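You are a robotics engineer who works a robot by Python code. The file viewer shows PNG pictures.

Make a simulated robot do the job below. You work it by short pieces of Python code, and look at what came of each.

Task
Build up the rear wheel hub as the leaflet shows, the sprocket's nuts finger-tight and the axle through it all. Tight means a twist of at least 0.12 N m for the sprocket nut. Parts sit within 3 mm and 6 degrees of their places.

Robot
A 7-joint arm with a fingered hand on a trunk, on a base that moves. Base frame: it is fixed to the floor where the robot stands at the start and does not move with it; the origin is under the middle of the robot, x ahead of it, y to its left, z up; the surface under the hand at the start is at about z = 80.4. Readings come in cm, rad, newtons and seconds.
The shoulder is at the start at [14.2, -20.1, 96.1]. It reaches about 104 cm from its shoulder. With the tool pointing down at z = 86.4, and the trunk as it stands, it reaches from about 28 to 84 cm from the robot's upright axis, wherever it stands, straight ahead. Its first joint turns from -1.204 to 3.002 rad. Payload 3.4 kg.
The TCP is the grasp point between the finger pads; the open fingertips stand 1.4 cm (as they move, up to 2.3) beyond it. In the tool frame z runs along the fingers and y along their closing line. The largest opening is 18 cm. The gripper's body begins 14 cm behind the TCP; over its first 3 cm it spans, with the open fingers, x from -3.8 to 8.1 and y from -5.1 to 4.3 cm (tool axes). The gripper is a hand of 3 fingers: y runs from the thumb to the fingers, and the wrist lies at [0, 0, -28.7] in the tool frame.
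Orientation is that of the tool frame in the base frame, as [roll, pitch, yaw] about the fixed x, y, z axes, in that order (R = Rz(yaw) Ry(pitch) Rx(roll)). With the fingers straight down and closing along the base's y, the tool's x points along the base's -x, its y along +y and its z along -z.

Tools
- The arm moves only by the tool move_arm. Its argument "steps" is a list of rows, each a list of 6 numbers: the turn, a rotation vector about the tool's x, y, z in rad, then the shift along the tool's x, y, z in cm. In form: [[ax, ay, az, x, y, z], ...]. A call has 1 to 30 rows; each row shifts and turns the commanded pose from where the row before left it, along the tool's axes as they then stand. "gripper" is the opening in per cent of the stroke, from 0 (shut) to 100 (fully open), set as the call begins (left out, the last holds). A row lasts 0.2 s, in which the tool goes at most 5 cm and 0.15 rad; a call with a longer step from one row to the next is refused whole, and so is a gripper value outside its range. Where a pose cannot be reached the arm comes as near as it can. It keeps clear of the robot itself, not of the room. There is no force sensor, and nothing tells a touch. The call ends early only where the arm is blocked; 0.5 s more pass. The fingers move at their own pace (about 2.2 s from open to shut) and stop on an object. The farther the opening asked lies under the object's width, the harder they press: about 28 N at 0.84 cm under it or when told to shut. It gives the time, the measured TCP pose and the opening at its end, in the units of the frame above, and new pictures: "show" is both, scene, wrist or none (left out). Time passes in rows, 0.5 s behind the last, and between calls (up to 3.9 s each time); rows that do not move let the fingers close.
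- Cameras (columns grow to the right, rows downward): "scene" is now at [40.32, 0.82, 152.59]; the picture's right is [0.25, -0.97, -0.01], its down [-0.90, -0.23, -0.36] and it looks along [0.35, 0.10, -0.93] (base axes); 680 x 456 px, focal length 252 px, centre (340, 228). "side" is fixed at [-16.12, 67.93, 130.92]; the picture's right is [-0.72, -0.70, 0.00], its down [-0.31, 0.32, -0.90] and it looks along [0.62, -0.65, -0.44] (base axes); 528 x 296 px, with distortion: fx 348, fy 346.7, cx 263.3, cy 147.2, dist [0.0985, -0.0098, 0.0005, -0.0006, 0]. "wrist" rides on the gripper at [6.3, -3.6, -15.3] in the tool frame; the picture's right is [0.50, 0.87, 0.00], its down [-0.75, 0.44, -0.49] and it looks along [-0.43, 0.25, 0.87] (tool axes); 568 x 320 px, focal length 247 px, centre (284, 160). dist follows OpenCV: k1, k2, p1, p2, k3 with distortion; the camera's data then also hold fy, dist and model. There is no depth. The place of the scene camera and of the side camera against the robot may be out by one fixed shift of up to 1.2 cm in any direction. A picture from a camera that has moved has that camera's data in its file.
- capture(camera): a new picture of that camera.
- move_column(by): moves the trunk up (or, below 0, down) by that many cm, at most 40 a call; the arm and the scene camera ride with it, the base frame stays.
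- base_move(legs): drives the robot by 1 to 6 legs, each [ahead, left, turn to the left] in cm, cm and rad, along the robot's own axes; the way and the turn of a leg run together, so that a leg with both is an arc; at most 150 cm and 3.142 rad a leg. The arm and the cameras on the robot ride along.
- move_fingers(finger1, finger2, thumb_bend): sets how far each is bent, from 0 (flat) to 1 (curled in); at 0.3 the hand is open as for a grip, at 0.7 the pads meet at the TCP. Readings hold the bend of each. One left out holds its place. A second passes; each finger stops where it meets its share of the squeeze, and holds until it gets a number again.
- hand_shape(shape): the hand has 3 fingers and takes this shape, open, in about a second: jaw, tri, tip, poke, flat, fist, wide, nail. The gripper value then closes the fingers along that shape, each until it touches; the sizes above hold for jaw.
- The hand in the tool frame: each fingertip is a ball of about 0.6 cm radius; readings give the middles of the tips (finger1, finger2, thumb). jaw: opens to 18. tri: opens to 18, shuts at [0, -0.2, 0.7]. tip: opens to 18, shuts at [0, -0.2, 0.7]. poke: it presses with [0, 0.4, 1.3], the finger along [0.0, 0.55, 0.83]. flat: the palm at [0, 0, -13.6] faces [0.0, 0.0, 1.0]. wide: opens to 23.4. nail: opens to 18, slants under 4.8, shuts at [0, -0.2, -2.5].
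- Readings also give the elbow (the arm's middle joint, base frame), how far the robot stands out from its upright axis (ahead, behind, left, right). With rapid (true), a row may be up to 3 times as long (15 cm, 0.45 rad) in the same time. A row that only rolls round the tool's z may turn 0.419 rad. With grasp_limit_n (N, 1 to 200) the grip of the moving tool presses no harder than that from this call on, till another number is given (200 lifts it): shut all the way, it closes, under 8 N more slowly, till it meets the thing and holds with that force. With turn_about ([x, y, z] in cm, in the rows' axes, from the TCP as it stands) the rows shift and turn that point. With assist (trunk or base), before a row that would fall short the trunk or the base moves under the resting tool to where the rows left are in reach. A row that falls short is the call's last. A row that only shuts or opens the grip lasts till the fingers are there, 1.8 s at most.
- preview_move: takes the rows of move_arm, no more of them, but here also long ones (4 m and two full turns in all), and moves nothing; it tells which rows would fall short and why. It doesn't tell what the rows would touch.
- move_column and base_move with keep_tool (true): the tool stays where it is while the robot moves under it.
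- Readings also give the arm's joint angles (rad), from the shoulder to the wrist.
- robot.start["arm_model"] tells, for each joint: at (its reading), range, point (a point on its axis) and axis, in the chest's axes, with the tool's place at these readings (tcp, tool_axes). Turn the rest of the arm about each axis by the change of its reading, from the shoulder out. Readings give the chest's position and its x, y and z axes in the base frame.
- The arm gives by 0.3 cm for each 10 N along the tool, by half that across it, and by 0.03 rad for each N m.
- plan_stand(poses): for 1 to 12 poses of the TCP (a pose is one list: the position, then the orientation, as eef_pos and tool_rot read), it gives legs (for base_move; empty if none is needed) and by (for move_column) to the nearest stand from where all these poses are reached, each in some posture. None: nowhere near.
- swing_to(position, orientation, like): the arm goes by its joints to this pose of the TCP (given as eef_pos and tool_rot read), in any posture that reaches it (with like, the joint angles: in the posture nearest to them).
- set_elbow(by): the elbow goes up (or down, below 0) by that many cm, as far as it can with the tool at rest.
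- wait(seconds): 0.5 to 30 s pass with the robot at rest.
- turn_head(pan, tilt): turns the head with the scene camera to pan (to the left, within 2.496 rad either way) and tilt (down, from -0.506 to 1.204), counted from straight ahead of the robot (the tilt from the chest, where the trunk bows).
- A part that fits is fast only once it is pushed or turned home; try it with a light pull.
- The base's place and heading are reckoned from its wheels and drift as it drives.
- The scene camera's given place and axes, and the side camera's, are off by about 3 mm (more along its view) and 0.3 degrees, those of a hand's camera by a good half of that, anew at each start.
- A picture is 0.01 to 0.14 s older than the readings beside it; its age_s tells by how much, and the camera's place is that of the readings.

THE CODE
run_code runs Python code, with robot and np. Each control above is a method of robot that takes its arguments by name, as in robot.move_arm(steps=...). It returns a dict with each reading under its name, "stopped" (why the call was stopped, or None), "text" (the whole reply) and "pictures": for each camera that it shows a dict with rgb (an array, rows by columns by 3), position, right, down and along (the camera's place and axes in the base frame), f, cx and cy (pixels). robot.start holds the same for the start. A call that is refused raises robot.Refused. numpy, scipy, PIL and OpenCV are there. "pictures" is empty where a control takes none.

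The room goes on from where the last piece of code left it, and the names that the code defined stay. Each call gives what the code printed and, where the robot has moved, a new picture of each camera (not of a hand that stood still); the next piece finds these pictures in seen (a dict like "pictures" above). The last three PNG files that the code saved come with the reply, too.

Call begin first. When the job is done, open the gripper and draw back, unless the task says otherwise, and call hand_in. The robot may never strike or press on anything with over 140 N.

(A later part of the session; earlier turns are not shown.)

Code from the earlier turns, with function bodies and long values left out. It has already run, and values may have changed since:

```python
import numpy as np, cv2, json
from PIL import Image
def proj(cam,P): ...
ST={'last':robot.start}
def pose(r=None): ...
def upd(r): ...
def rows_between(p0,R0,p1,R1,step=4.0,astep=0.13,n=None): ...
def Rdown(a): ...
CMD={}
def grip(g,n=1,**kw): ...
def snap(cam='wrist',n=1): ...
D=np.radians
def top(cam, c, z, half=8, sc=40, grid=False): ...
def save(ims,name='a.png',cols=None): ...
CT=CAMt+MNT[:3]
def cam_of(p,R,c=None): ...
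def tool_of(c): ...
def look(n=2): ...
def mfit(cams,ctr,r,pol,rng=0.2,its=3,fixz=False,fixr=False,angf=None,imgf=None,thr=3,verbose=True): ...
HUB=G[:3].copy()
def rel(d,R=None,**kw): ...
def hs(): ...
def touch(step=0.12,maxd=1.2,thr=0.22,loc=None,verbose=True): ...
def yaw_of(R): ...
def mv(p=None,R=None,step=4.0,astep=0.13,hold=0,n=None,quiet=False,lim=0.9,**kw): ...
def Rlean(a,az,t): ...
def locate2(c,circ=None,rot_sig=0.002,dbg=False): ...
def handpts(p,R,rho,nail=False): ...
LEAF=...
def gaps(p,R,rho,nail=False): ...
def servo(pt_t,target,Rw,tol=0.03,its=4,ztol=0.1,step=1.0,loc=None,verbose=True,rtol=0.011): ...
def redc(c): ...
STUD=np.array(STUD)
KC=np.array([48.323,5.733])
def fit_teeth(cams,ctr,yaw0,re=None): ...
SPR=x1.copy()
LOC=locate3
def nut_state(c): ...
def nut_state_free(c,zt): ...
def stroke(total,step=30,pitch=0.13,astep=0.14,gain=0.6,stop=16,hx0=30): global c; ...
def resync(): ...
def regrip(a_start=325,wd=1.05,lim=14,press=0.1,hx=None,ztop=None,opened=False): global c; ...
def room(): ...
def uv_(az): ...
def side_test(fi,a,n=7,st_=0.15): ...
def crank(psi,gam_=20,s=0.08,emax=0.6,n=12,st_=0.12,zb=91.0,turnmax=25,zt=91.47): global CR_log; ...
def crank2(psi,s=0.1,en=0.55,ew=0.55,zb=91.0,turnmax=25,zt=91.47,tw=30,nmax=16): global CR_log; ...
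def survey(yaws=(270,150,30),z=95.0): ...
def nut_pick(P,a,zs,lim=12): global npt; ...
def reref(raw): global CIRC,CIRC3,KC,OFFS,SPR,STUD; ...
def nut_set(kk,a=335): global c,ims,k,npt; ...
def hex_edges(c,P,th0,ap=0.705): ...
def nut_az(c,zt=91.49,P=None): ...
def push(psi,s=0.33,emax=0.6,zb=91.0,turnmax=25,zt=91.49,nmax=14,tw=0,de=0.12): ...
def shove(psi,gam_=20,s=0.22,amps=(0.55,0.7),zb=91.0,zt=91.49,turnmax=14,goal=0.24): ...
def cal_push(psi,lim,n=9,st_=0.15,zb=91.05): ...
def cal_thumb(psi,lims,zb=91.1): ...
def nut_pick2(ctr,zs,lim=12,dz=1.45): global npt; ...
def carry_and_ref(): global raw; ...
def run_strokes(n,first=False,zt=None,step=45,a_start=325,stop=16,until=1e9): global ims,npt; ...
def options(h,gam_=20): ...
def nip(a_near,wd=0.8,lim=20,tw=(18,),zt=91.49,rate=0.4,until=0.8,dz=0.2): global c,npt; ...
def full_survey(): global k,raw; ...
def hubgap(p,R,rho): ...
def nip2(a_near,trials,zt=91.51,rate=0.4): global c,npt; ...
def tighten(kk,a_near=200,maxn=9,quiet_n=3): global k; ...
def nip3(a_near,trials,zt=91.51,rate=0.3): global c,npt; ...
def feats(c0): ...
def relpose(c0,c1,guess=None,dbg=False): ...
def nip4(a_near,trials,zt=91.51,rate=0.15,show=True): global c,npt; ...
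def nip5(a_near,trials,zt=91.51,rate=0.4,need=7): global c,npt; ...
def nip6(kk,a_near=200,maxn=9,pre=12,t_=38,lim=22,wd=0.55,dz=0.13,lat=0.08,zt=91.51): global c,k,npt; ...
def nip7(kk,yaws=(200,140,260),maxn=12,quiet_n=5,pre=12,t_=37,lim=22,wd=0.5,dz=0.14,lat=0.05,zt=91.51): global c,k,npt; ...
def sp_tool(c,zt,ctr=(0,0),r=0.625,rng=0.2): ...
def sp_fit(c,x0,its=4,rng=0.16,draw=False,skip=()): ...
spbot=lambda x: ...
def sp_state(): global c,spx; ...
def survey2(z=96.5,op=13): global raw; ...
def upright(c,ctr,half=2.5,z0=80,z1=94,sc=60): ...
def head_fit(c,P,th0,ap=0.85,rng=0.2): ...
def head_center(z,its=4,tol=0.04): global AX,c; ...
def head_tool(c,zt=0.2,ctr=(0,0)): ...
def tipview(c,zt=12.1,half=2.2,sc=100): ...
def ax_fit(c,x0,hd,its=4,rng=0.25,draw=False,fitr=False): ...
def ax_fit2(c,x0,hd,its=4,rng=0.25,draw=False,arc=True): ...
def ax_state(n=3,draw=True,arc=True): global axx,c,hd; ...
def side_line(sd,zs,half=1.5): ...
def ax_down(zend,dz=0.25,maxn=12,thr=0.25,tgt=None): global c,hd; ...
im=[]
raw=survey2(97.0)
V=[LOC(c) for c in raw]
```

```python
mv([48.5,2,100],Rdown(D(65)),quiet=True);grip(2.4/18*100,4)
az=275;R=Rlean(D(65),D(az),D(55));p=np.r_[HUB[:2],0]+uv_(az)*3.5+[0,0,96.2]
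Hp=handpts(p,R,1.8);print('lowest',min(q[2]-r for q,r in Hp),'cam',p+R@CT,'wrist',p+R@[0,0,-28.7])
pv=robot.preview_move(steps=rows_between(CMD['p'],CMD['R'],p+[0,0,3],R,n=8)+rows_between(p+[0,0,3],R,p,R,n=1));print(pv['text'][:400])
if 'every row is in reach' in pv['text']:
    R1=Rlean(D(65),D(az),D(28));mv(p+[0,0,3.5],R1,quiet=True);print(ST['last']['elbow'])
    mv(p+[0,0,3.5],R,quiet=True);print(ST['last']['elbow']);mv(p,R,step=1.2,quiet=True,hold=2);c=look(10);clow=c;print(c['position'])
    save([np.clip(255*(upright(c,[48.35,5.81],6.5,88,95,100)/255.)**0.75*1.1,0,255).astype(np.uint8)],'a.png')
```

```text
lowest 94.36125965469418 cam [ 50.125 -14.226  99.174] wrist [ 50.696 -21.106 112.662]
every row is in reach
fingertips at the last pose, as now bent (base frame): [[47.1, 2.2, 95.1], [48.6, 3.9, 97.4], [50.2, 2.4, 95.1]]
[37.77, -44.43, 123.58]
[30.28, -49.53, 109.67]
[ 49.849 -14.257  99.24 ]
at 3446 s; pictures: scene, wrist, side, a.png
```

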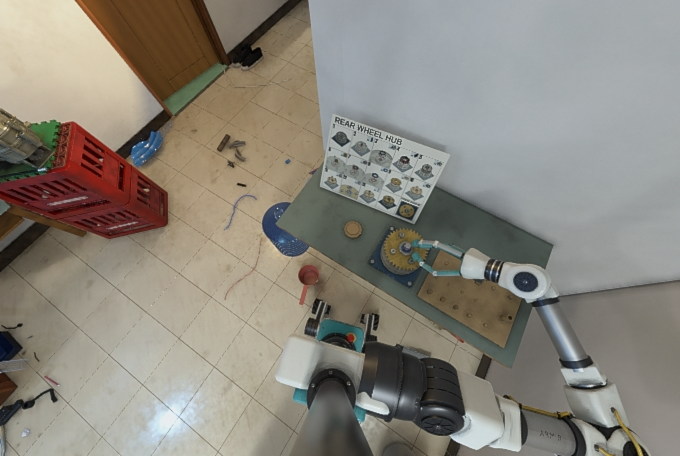

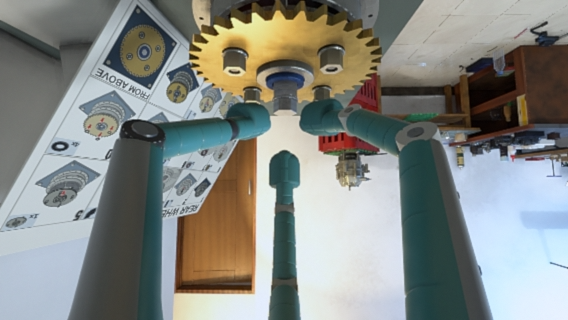

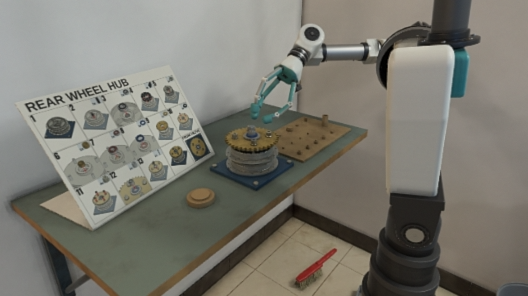

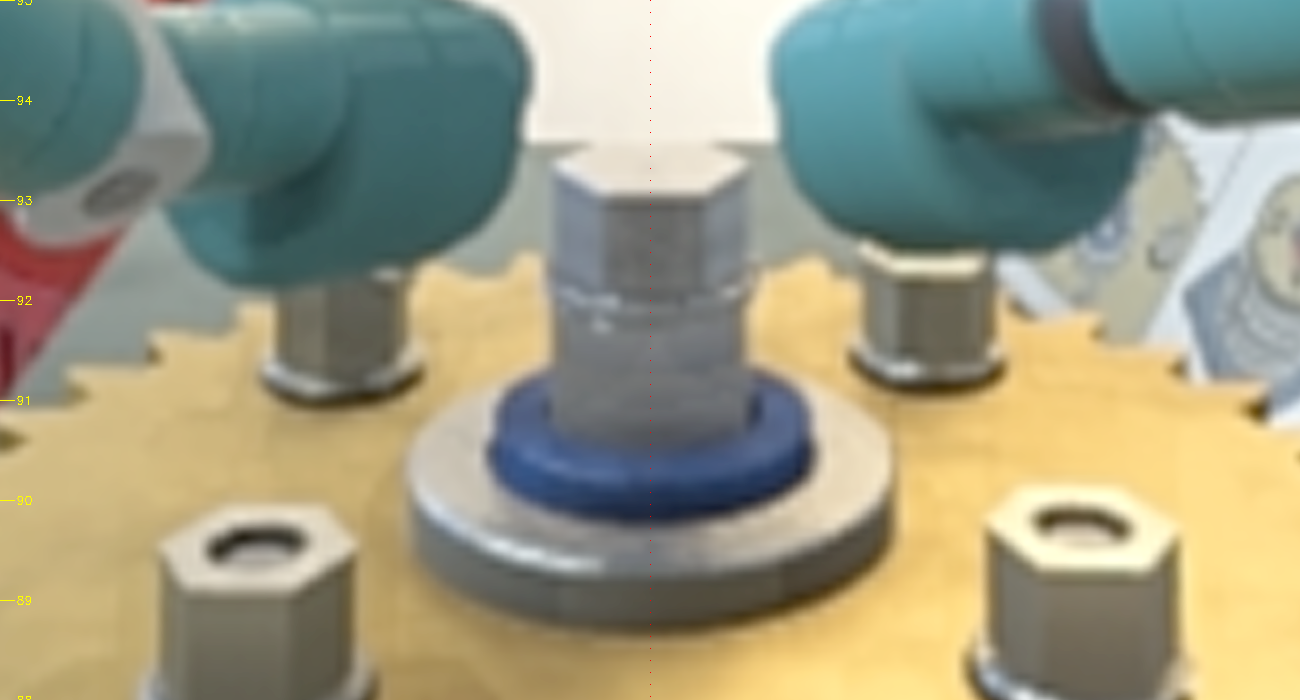

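```python
mv(p+[0,0,4],R,step=1.5,quiet=True);mv([48.35,4,100],Rlean(D(65),D(az),D(28)),quiet=True);mv([48.35,5.8,99],Rdown(D(65)),quiet=True);print(ST['last']['elbow'])
mv([48.35,5.8,97.5],Rdown(D(200)),quiet=True,astep=0.15);grip(0.2/18*100,4,grasp_limit_n=20)
c=servo(np.zeros(3),np.r_[48.35,5.81,95.35],Rdown(D(200)),tol=0.05,its=3)
z,lag=touch(step=0.13,maxd=1.2,thr=0.3,loc=LOC);print(z,lag)
rel([0,0,-0.15],hold=2);c=LOC(snap());print(tool_of(c)[0],CMD['p']);rel([0,0,3.0],step=1)
raw=survey2(97.0);V=[locate2(c,circ=[],dbg=True) for c in raw];x=fit_teeth(V,SPR[:3],SPR[5],re=SPR[6]);V=[LOC(c) for c in raw]
for z in (93.5,93.6):
    H=[head_fit(c,[48.345,5.81,z],36,ap=0.82) for c in V];print(z,[(h[0][:2].round(2),round(h[1],1)) for h in H],np.std([h[0][:2] for h in H],0))
for k in range(4):
    x_=mfit(V,np.r_[STUD[k][:2],91.5],0.41,1,0.15,imgf=redc,verbose=False);az_=[nut_az(c)[0] for c in V];print(k,x_,np.round(az_,1),'rel',round((np.median(az_)-np.degrees(x[5]))%60,1))
print(LEAF.min(0),LEAF.max(0))
```

```text
[43.2, -27.94, 138.04]
  at [48.411  5.871 97.675] d [-0.061 -0.061 -2.325] rot [-1.9 -2.5  5.1]
  at [48.44   5.757 95.396] d [-0.09   0.053 -0.046] rot [4.7 1.9 4.7]
  at [48.338  5.812 95.384] d [ 0.012 -0.002 -0.034] rot [4.1 2.4 5. ]
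cmd [95.14 95.01 94.88 94.75 94.62 94.49] z [95.37 95.21 95.09 95.01 95.   95.  ]
94.99665797808865 0.29250767211976836
[48.278  5.873 94.973] [48.216  5.781 94.338]
n 62 1 [] med 0.49 [-0.014  0.152  0.096] [0.3 0.8 2.6]
n 61 3 [] med 0.53 [-0.077  0.171 -0.024] [1.5 0.5 3.7]
n 64 4 [] med 0.68 [0.022 0.103 0.083] [-1.1  0.   2.4]
[48.378  5.863 89.997] tilt [ 0.41 -0.16] yaw 7.34 re 7.186 [31, 31, 32] 0.2
93.5 [(array([48.37,  5.8 ]), np.float64(34.5)), (array([48.31,  5.8 ]), np.float64(35.0)), (array([48.36,  5.83]), np.float64(34.8))] [0.027 0.018]
93.6 [(array([48.34,  5.82]), np.float64(34.5)), (array([48.34,  5.81]), np.float64(35.0)), (array([48.36,  5.8 ]), np.float64(34.8))] [0.006 0.011]
0 [51.306  9.541 91.546  0.416] [31.7 31.2 32. ] rel 24.3
1 [44.617  8.686 91.555  0.415] [57.9 58.5 58.6] rel 51.2
2 [45.474  1.997 91.553  0.416] [33.3 33.7 32.6] rel 26.0
3 [52.165  2.851 91.545  0.416] [30.5 29.3 29.2] rel 22.0
[53.46   8.112 80.2  ] [ 81.603  53.632 106.883]
at 3473 s; pictures: scene, wrist, side
```

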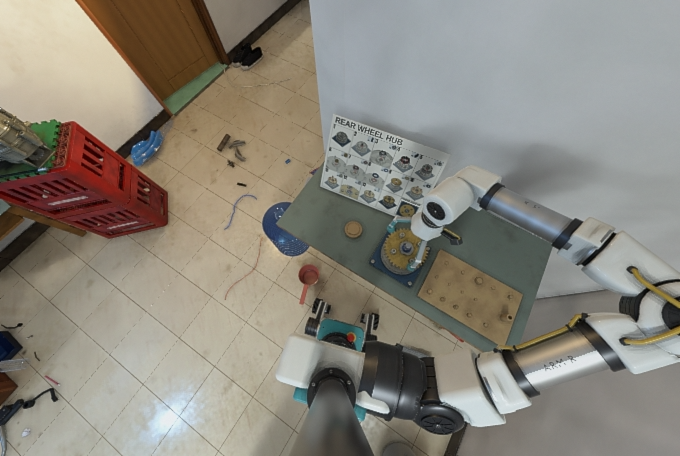

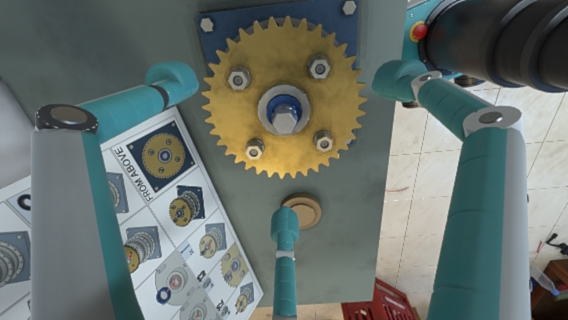

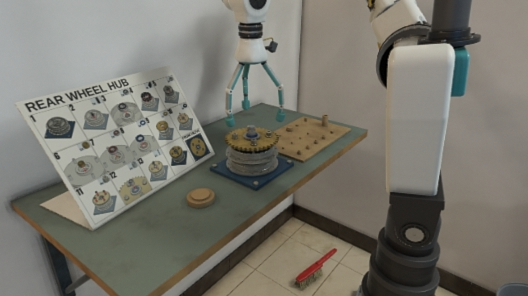

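```python
cl=snap(n=6);im=cv2.resize(np.rot90(cl['rgb'][110:320,90:290],2).copy(),None,fx=4.5,fy=4.5,interpolation=cv2.INTER_CUBIC)
resync();mv([48.3,5.6,104],Rdown(D(100)),quiet=True,astep=0.15);grip(100,4,grasp_limit_n=200)
mv([44,-12,108],Rdown(D(100)),step=2.5,quiet=True,hold=2);print(ST['last']['elbow'],pose()[0]);upd(robot.wait(seconds=3))
sn=snap('scene',6);sd=snap('side',6)
a_=cv2.resize(sn['rgb'][100:370,270:570],None,fx=3.5,fy=3.5,interpolation=cv2.INTER_CUBIC);Image.fromarray(a_).save('a.png');Image.fromarray(im).save('b.png')
Image.fromarray(cv2.resize(sd['rgb'][60:230,10:380],None,fx=3.5,fy=3.5,interpolation=cv2.INTER_CUBIC)).save('c.png')
```

```text
[36.03, -44.98, 126.43] [ 43.61 -11.67 108.16]
at 3482 s; pictures: scene, wrist, side, a.png, b.png, c.png
```

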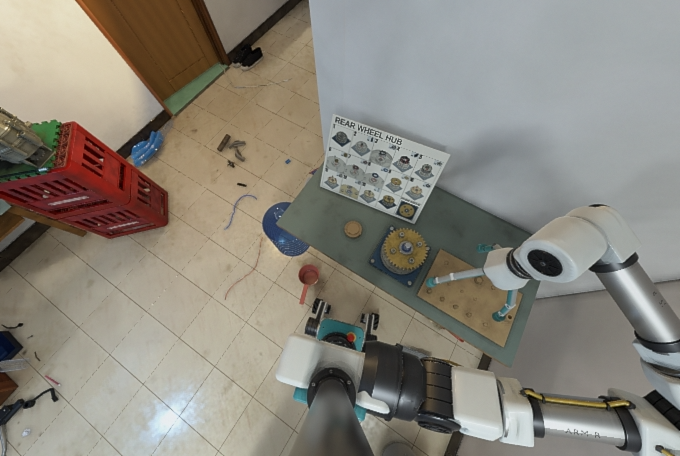

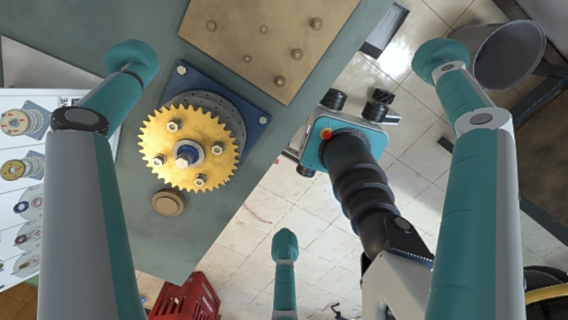

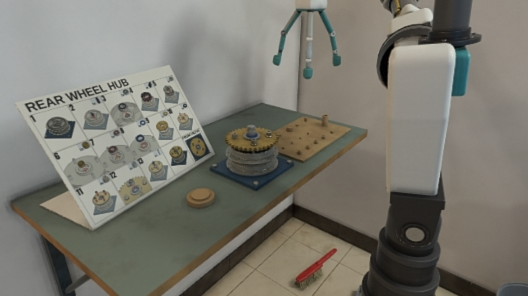

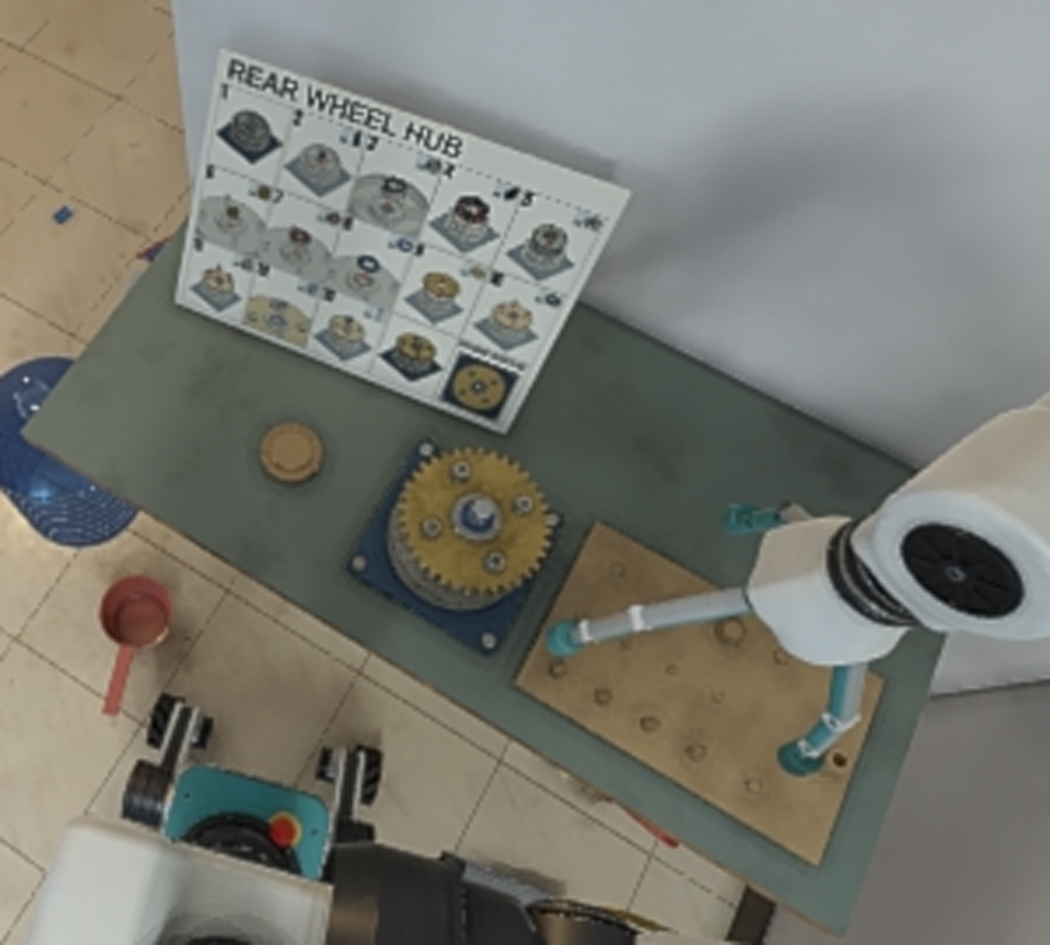

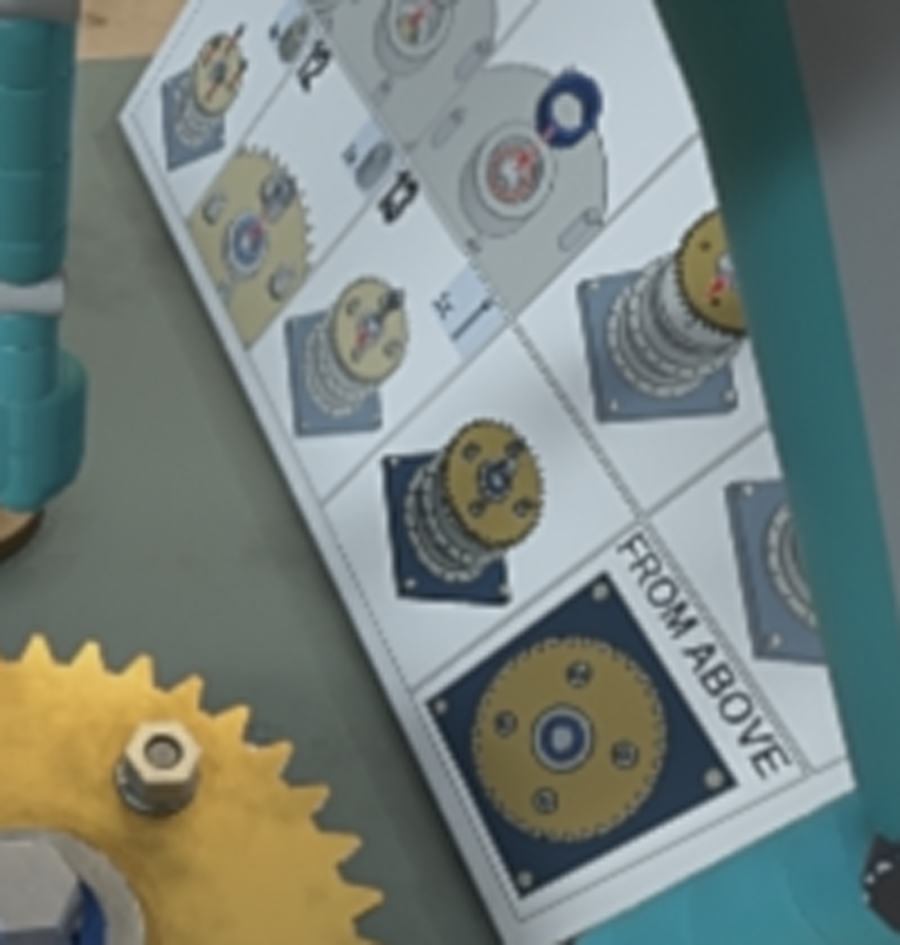

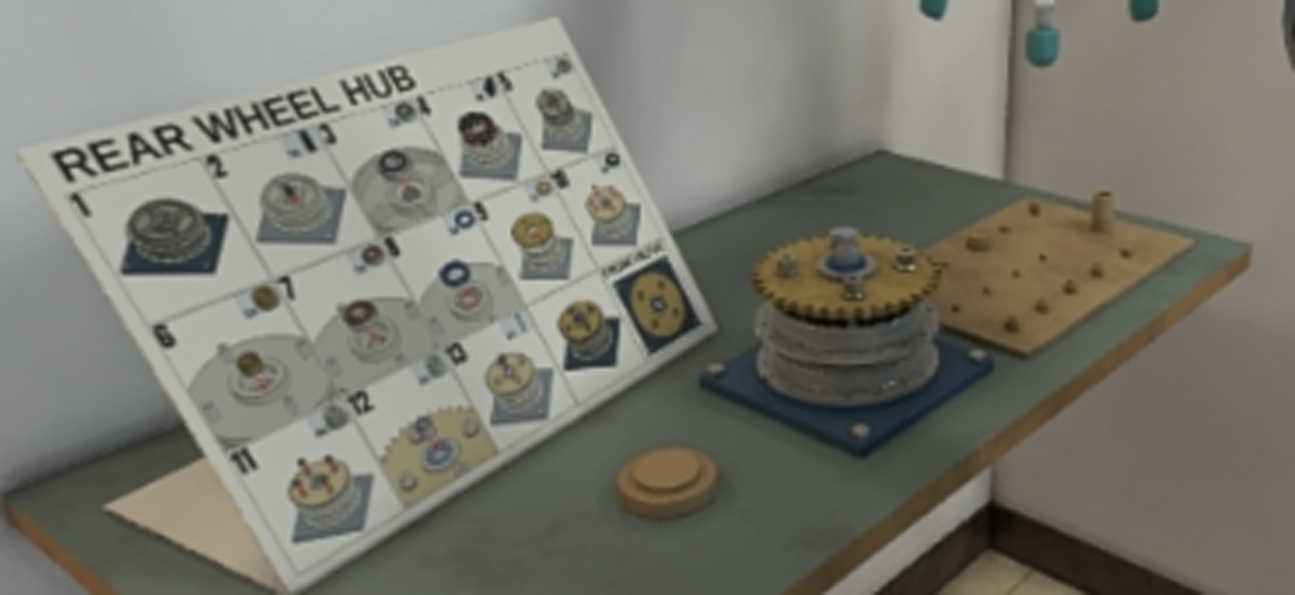

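Request:
hand_in()

```text
Handed in.
```

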